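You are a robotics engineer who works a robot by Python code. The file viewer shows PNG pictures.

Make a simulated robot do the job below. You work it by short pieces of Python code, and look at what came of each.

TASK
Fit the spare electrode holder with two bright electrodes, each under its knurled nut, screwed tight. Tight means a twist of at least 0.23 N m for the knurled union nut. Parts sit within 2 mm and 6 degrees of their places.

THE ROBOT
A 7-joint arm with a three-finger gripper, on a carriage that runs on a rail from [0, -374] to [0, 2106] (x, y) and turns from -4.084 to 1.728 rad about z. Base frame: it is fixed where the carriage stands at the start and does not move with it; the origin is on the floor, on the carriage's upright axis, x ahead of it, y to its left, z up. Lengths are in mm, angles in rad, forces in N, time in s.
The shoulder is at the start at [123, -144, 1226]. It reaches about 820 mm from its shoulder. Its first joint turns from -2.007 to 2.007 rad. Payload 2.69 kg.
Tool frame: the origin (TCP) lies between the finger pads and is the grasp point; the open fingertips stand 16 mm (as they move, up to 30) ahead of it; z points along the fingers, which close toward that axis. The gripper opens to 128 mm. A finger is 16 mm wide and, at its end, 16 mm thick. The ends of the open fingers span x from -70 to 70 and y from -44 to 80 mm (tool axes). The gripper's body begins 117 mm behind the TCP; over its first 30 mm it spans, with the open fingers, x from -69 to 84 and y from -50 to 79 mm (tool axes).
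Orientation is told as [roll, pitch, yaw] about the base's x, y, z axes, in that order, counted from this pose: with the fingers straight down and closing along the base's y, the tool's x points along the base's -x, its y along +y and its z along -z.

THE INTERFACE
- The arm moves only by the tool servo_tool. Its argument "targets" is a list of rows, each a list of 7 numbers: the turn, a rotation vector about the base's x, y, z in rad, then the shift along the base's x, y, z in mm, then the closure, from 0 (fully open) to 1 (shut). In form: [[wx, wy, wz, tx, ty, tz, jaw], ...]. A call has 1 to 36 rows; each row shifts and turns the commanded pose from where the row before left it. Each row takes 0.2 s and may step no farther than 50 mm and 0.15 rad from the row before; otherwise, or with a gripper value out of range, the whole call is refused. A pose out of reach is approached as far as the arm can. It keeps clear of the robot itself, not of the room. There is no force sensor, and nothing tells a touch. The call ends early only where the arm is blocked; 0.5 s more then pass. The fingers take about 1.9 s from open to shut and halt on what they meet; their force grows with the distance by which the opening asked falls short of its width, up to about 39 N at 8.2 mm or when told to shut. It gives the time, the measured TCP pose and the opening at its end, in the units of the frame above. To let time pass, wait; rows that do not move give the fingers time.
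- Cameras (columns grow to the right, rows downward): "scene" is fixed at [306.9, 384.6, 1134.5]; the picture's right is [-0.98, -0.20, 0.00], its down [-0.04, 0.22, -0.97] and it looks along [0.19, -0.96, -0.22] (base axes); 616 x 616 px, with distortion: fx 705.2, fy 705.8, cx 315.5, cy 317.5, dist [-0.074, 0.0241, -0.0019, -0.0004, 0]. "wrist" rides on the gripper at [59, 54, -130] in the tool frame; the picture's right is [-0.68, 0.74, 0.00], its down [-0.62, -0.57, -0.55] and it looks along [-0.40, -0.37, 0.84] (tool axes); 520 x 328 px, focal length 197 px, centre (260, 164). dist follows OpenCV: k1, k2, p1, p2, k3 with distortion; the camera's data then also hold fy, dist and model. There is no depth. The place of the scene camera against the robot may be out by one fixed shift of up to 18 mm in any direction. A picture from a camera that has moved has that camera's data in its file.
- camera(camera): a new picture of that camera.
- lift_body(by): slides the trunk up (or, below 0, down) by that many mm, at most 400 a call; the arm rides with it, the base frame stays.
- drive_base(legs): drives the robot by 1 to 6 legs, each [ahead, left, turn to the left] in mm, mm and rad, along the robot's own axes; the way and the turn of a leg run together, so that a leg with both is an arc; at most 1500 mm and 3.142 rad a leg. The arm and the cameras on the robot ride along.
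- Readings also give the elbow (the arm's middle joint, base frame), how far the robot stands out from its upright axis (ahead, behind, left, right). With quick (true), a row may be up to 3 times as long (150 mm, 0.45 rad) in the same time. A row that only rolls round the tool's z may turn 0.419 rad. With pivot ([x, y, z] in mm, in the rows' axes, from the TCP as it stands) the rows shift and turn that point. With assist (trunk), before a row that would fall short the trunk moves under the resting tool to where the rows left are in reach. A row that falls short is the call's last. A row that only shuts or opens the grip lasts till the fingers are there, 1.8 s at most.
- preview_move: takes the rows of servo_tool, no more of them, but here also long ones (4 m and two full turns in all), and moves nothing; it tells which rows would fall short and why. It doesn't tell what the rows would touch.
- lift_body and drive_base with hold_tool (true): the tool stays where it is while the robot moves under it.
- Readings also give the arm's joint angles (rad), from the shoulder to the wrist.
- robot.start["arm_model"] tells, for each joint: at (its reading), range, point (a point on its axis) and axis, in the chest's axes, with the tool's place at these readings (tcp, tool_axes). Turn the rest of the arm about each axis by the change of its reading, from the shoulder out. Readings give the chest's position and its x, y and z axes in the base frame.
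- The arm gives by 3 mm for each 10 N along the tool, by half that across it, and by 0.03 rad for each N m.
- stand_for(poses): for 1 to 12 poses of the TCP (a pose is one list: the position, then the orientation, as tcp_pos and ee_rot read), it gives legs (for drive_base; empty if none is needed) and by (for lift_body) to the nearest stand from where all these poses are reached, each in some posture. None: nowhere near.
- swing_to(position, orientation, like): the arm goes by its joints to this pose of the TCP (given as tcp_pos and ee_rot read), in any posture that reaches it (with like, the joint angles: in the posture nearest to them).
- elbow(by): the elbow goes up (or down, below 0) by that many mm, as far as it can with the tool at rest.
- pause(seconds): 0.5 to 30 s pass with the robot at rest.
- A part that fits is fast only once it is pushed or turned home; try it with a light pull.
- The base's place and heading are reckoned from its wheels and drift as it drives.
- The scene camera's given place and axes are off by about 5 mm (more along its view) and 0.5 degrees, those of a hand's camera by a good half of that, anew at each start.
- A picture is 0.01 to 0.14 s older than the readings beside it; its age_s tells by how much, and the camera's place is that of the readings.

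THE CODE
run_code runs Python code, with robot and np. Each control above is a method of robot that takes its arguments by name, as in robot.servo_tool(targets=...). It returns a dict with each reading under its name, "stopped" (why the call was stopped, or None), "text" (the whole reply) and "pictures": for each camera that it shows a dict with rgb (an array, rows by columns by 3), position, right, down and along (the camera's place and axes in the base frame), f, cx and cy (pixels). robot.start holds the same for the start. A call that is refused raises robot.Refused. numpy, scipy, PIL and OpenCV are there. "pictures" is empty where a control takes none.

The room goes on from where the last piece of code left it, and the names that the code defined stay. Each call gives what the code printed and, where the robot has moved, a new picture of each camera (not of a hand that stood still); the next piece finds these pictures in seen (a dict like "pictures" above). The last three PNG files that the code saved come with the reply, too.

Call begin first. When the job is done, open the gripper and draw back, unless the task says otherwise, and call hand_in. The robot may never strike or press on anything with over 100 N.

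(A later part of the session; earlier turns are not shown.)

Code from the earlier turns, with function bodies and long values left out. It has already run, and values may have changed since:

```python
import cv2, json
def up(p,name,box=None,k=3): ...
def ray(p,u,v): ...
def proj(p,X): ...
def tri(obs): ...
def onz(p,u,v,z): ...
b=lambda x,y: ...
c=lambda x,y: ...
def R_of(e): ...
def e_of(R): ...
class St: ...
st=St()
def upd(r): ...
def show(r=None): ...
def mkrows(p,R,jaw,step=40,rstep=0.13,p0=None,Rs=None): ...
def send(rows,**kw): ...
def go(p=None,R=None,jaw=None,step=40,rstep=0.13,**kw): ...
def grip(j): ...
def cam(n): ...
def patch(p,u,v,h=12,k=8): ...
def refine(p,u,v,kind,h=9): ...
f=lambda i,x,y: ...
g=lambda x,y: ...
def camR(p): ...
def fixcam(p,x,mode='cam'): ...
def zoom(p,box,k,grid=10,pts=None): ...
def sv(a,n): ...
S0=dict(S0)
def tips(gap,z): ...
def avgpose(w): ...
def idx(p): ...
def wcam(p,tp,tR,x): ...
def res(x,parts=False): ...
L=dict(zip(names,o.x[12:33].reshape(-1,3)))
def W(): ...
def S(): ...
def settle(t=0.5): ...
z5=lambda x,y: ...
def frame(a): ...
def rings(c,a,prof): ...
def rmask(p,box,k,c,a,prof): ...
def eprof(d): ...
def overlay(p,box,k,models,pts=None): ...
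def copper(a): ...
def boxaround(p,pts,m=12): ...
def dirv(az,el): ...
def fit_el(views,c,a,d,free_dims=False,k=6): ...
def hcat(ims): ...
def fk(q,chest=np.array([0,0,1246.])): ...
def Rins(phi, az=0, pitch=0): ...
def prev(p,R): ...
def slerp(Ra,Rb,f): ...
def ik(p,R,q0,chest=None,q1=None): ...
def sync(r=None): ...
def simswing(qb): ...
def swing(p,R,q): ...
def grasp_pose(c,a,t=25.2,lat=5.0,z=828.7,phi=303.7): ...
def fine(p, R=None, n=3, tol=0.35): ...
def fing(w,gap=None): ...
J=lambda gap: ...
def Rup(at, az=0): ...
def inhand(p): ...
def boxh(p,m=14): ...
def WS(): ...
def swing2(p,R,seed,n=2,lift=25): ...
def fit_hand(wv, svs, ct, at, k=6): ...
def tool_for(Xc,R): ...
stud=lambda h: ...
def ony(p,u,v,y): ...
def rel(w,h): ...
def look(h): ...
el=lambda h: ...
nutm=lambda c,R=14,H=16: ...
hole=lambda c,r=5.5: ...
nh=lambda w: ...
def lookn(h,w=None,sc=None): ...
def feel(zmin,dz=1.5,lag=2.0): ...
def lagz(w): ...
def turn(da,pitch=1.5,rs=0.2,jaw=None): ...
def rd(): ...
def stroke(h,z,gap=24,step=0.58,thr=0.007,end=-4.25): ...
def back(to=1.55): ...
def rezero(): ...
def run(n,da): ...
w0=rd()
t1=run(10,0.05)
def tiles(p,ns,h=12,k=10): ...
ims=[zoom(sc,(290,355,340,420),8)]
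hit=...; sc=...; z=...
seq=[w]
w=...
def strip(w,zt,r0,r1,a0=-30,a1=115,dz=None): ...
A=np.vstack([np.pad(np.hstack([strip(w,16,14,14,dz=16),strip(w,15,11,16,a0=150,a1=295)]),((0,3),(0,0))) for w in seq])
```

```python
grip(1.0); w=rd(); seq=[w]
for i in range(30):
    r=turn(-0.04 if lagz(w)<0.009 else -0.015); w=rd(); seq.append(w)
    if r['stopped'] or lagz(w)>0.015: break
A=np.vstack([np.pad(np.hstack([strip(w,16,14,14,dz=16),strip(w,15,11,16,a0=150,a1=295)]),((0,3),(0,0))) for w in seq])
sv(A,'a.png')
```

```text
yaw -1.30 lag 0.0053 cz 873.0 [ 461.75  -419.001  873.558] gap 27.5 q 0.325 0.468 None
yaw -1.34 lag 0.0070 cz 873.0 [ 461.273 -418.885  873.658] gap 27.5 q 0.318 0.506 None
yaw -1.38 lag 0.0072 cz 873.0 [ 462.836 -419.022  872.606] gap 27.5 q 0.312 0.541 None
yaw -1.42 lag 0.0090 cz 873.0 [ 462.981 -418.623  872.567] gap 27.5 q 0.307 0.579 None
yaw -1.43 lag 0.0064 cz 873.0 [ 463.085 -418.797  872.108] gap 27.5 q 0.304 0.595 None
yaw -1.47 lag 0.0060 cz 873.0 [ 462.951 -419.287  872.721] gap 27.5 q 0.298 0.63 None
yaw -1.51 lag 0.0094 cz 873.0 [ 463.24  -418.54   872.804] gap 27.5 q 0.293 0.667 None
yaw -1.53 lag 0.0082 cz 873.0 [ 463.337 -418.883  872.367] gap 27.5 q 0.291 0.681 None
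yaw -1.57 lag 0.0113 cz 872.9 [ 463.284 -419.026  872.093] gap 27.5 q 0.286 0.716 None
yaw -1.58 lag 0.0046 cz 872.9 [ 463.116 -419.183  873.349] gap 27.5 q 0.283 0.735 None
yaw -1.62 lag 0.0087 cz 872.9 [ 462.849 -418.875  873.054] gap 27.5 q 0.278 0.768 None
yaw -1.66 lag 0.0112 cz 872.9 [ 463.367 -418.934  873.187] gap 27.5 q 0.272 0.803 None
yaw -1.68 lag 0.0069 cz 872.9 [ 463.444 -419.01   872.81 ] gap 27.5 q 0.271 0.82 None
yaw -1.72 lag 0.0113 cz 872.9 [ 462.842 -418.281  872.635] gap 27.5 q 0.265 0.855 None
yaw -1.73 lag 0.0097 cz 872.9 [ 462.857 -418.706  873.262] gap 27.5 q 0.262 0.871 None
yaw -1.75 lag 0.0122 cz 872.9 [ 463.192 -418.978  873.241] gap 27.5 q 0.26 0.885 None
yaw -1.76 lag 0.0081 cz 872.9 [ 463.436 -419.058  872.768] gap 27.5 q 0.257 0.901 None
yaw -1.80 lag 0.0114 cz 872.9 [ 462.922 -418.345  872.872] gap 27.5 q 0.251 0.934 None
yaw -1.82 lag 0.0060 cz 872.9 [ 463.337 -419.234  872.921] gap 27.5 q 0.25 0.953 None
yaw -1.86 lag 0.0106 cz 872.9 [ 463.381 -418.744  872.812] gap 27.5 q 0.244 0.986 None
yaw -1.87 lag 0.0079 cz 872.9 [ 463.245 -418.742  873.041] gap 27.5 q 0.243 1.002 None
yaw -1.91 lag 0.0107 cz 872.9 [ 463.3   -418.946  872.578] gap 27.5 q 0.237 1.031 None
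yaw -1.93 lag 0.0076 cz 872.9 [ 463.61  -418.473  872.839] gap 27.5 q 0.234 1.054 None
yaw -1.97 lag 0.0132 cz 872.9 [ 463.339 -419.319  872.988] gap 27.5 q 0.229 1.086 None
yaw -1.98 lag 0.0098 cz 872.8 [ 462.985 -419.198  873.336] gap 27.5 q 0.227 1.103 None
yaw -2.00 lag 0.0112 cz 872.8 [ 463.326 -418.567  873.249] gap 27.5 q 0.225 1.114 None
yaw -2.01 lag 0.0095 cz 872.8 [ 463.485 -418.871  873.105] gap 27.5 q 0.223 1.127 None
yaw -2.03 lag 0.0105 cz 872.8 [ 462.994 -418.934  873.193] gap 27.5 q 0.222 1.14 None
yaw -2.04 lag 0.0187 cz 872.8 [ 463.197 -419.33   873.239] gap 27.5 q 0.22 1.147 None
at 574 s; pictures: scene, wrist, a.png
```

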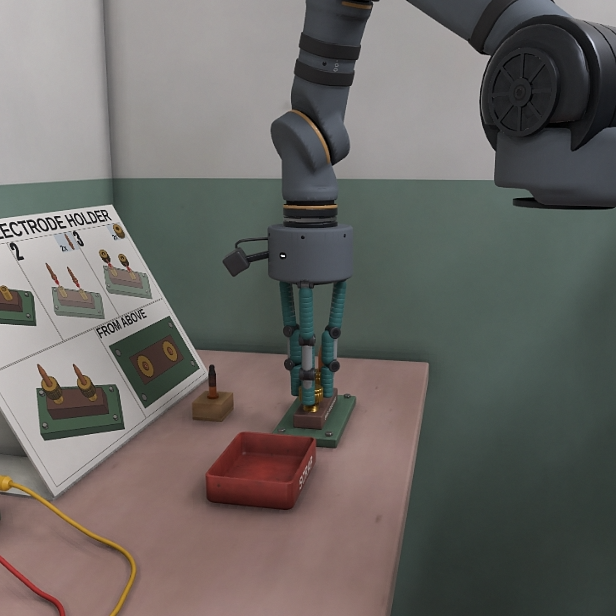

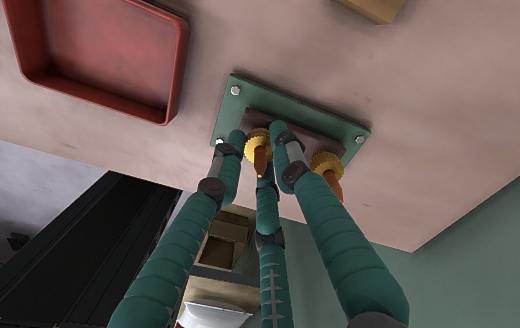

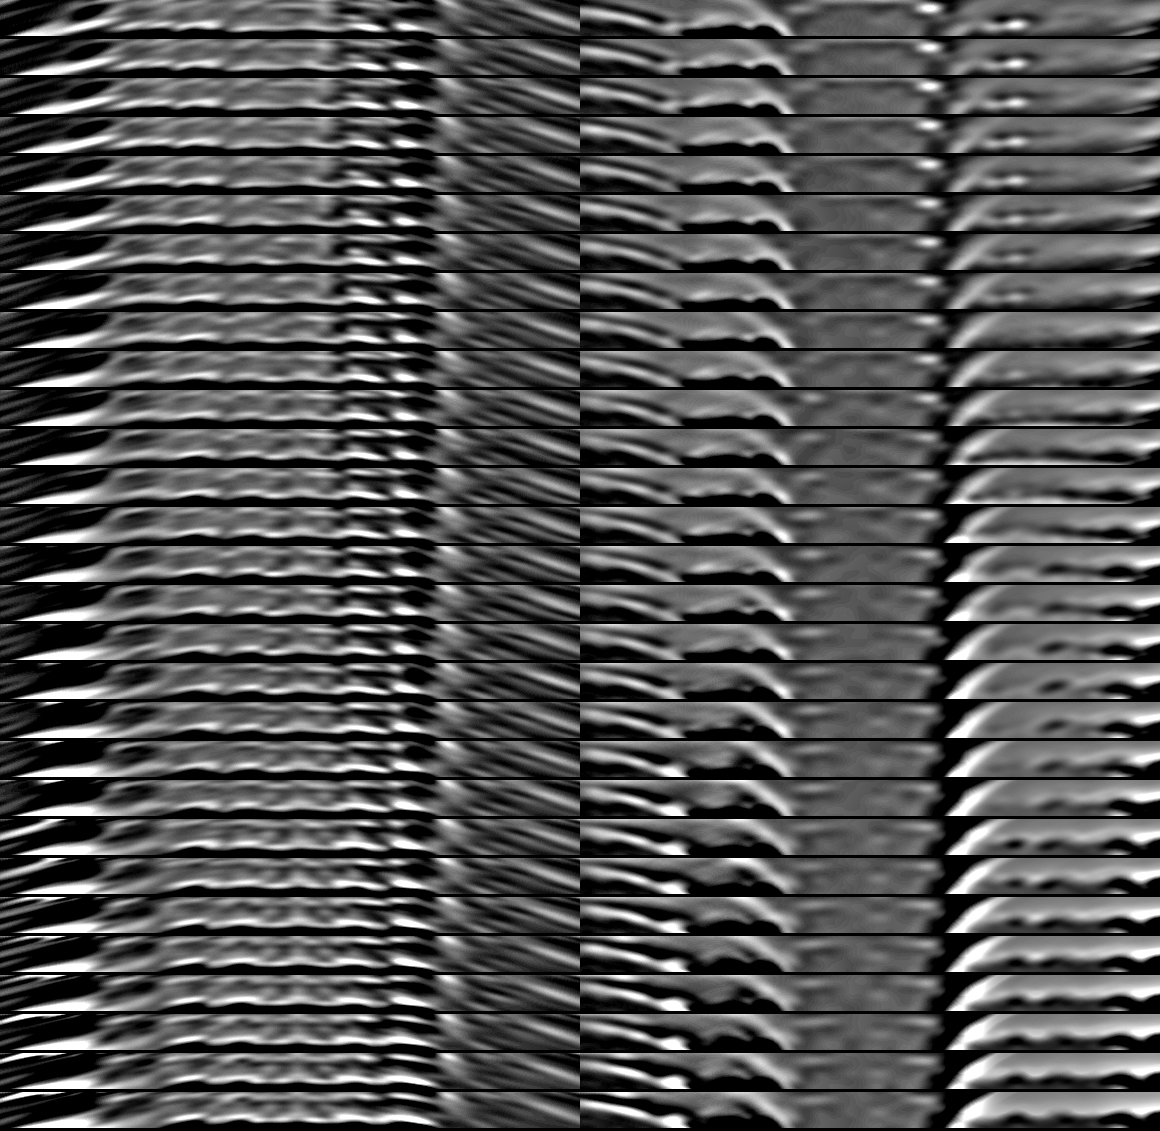

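```python
seq2=[w]
for i in range(3):
    r=turn(-0.012,pitch=0); w=rd(); seq2.append(w)
    if r['stopped'] or lagz(w)>0.022: break
A=np.vstack([np.pad(np.hstack([strip(w_,16,14,14,dz=16),strip(w_,15,11,16,a0=150,a1=295)]),((0,3),(0,0))) for w_ in seq[-3:-1]+seq2+[w0]+[o[4] for o in t1]])
up(A,'a.png',k=1.4)
```

```text
yaw -2.06 lag 0.0241 cz 872.8 [ 463.142 -418.959  872.666] gap 27.5 q 0.22 1.148 None
at 575 s; pictures: scene, wrist, a.png
```

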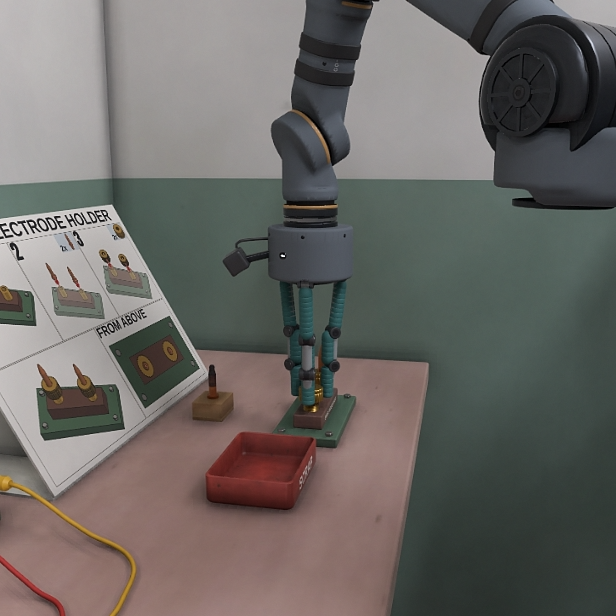

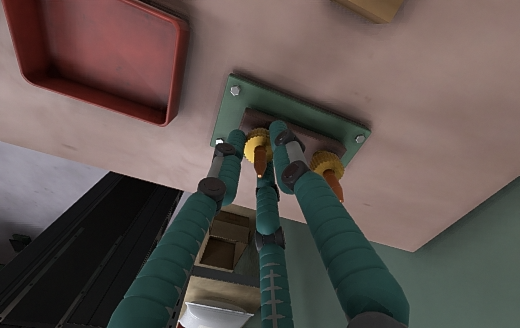

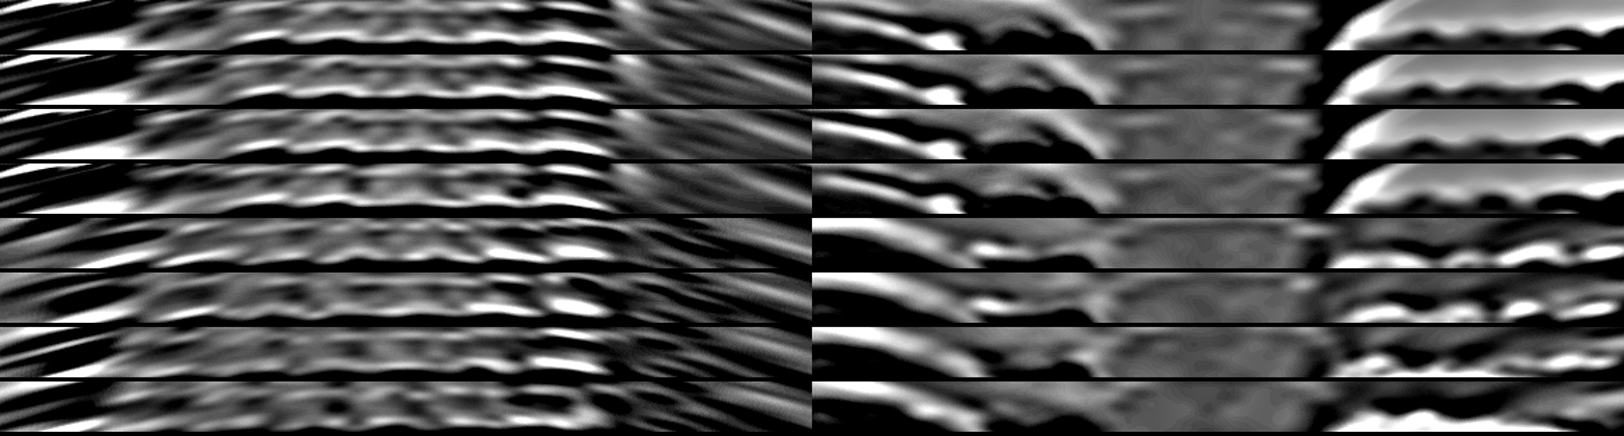

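```python
turn(0.018,pitch=0); w=rd(); grip(J(44)); settle()
go(st.cp+[0,0,80],step=15)
go([455,-453,965],R_of([0,0,0.8]),jaw=0.0,rstep=0.14); go([470,-453,930]); w,sc=WS(); show()
ms=[nutm([L[h][0],L[h][1],858.3],14.5) for h in ('hF','hN')]+[el('hF'),el('hN')]
sv(hcat([overlay(sc,(285,335,350,425),10,ms),zoom(sc,(285,335,350,425),10)]),'a.png')
sv(np.vstack([overlay(w,(195,85,325,165),9,ms),zoom(w,(195,85,325,165),9)]),'b.png')
d=np.abs(sc['rgb'].astype(int)-S0['rgb'].astype(int)).max(2); sv(np.hstack([sc['rgb'],np.repeat(np.clip(d*4,0,255).astype(np.uint8)[...,None],3,2)]),'c.png')
```

```text
yaw -2.04 lag 0.0058 cz 872.8 [ 463.168 -418.962  872.684] gap 27.5 q 0.22 1.15 None
t 585.5 p [471.2, -451.8, 931.5] e [-0.005, -0.001, 0.8] gap 127.6 q [0.651, -0.017, 0.653, 1.95, -0.162, 0.621, -1.588] elb [347.4, -362.8, 1392.4] stop None
at 586 s; pictures: scene, wrist, a.png, b.png, c.png
```

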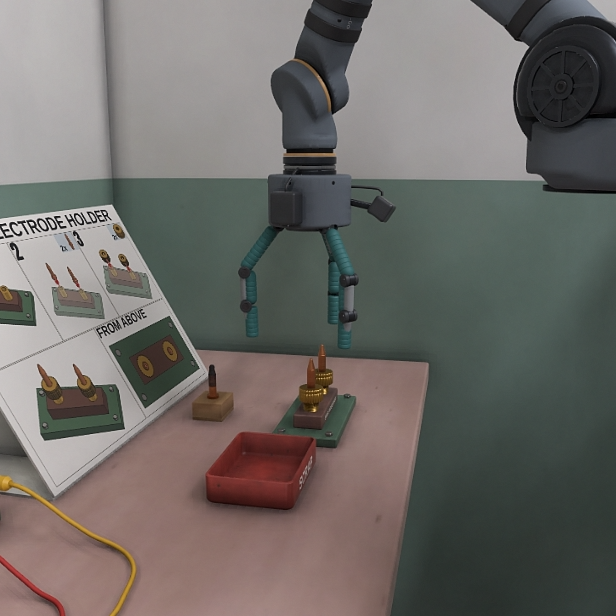

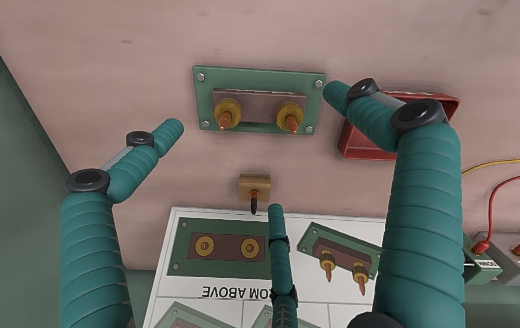

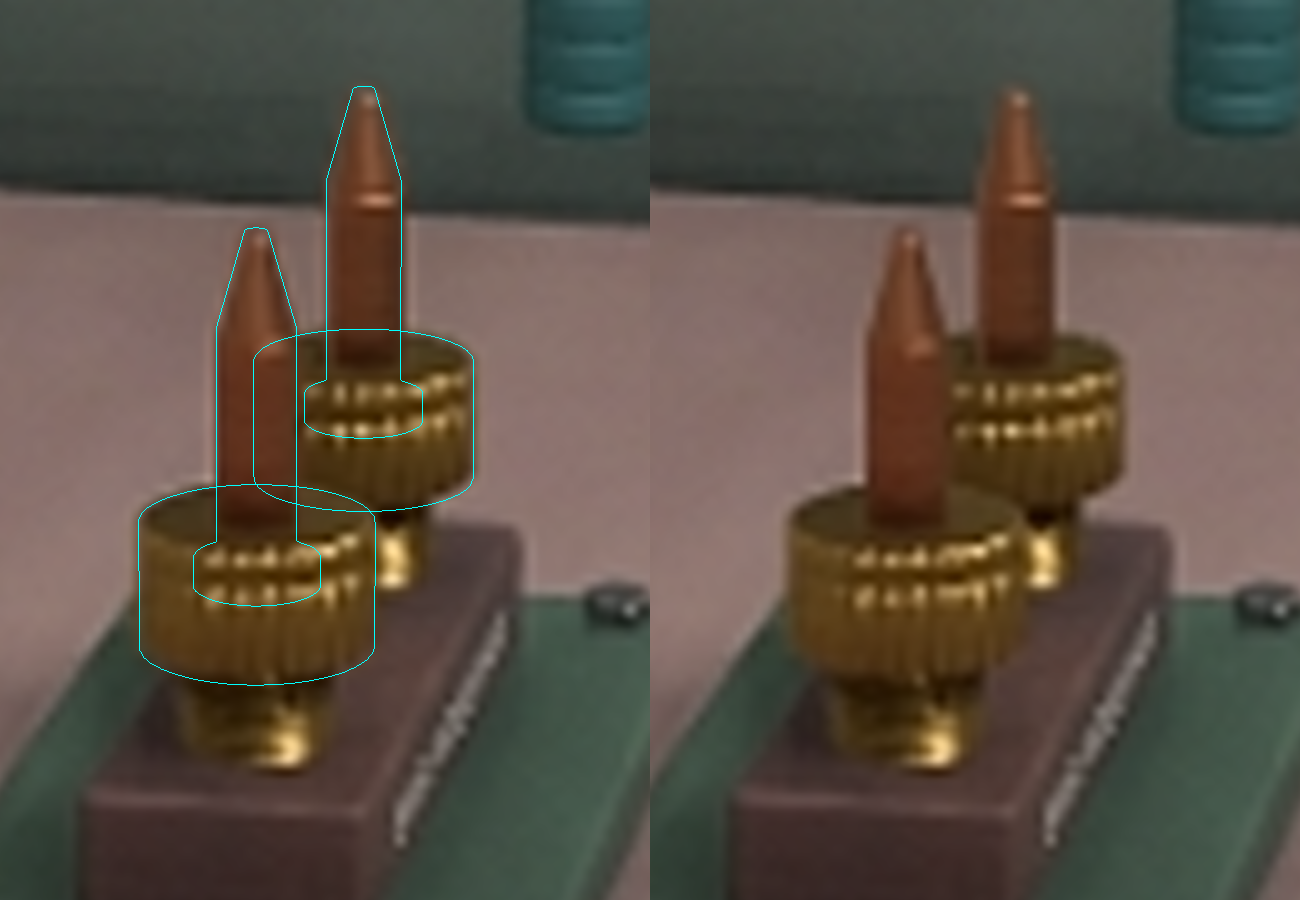

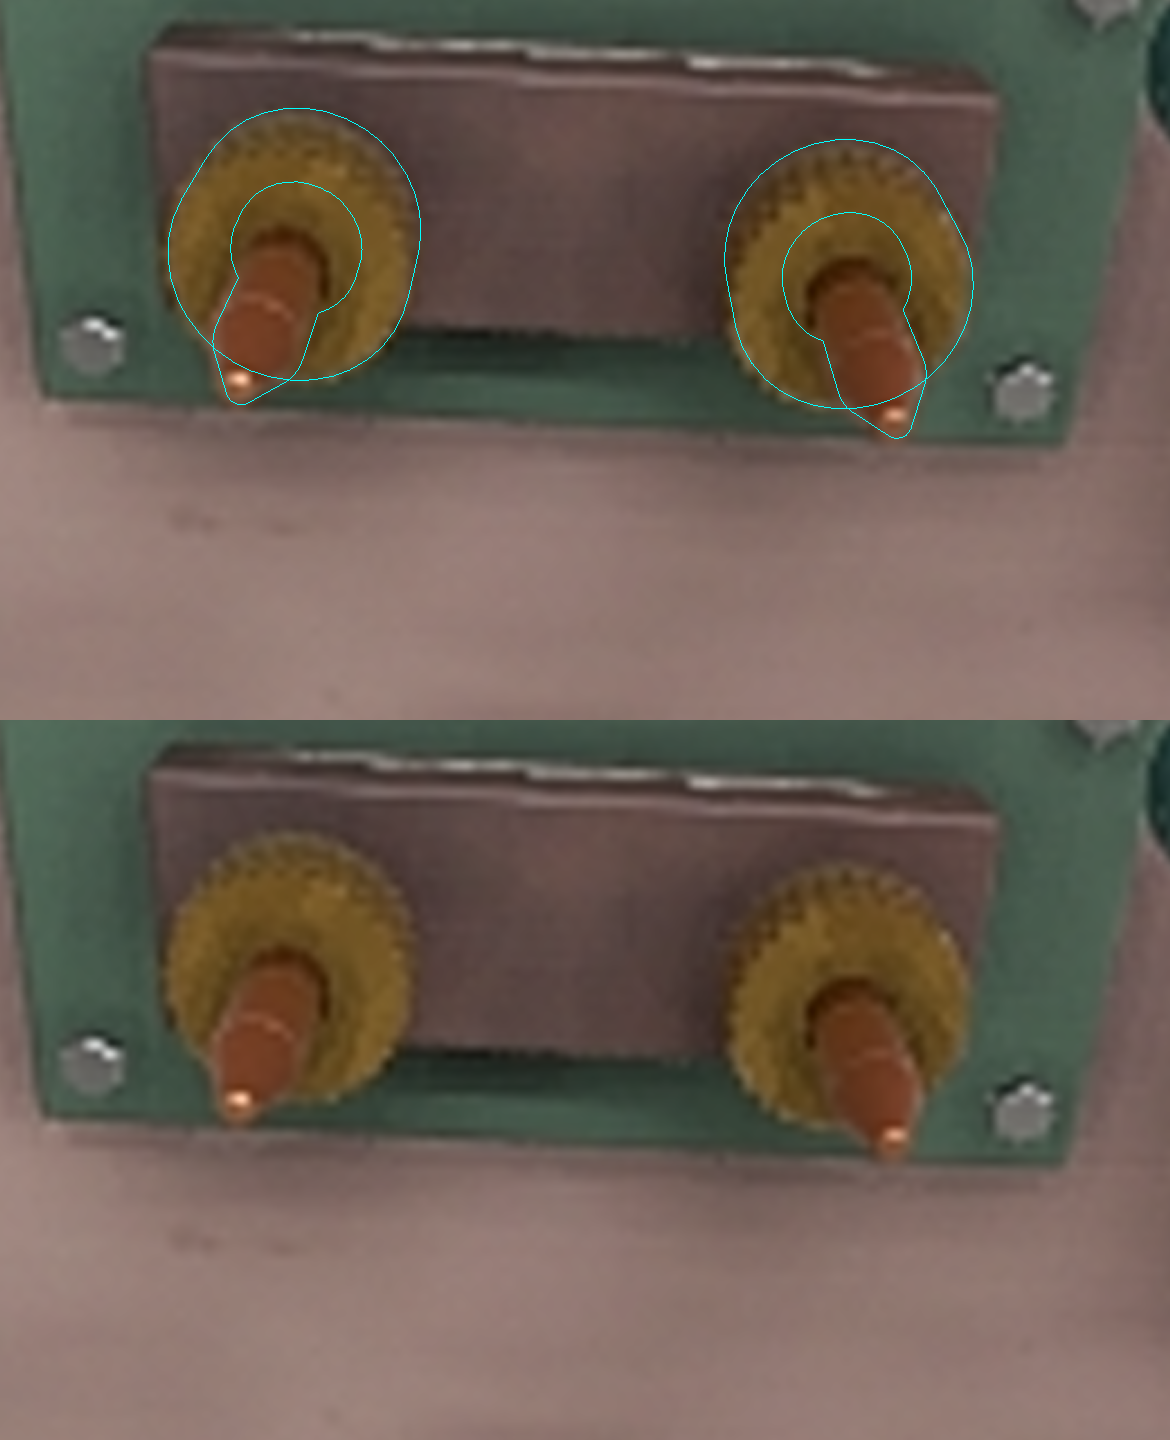

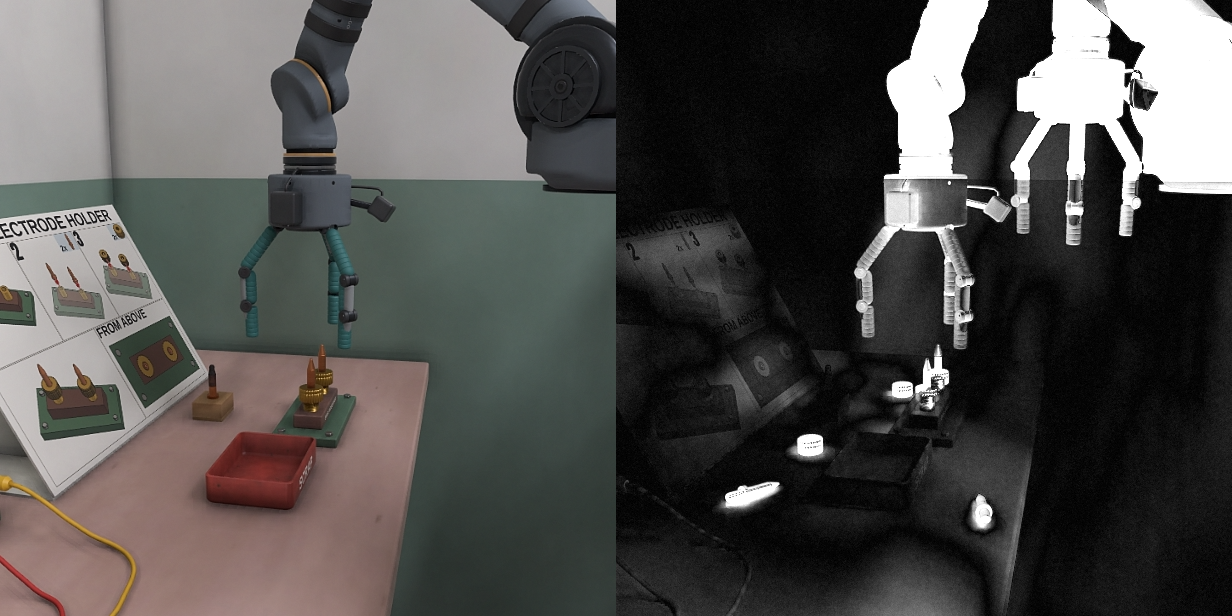

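```python
go([465,-460,1000]); go([400,-520,1050],R_of([0,0,0.3])); settle(2); show(); sc=S()
sv(zoom(sc,(180,325,400,520),4),'a.png')
```

```text
t 589.6 p [400.2, -521.7, 1051.3] e [-0.002, 0.001, 0.302] gap 127.6 q [0.766, 0.101, 0.38, 1.819, -0.3, 1.101, -1.463] elb [265.5, -363.1, 1437.8] stop None
at 590 s; pictures: scene, wrist, a.png
```

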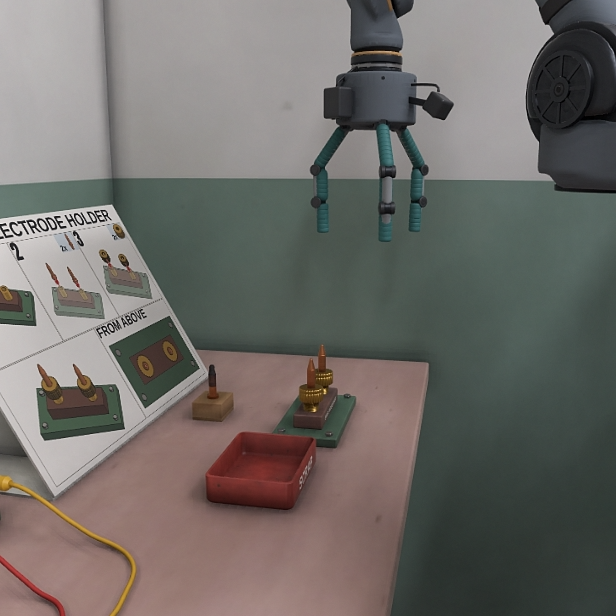

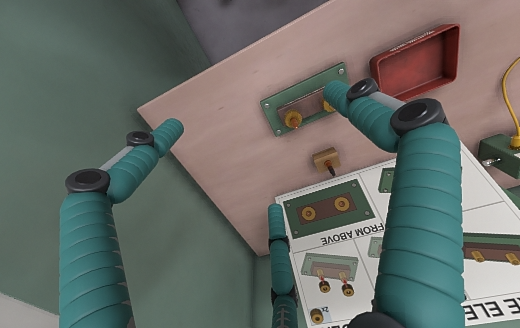

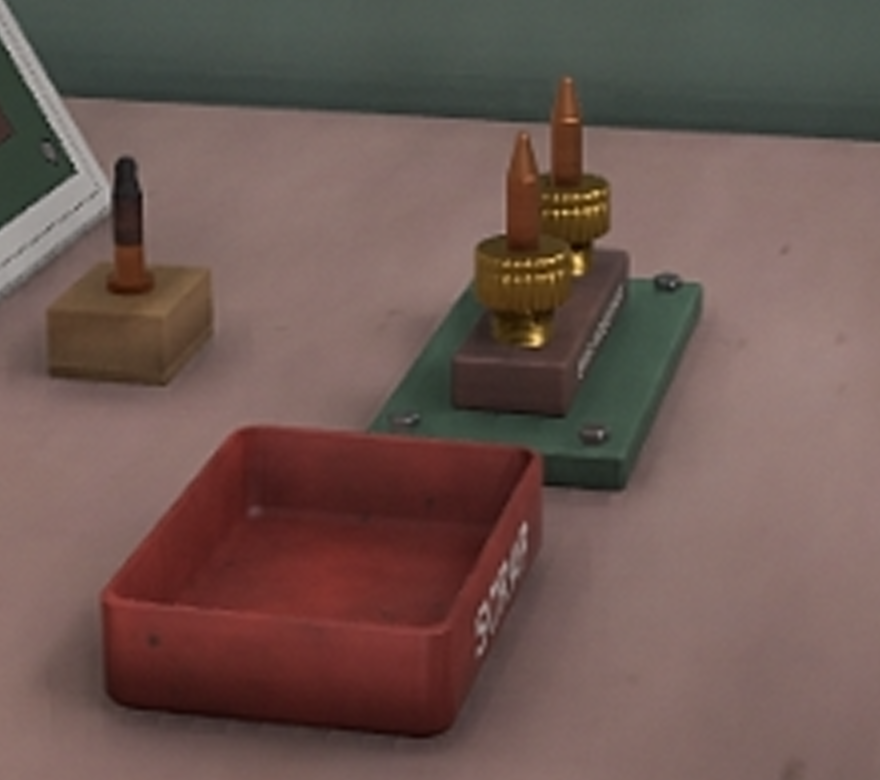

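Request:
hand_in()

```text
Handed in.
```

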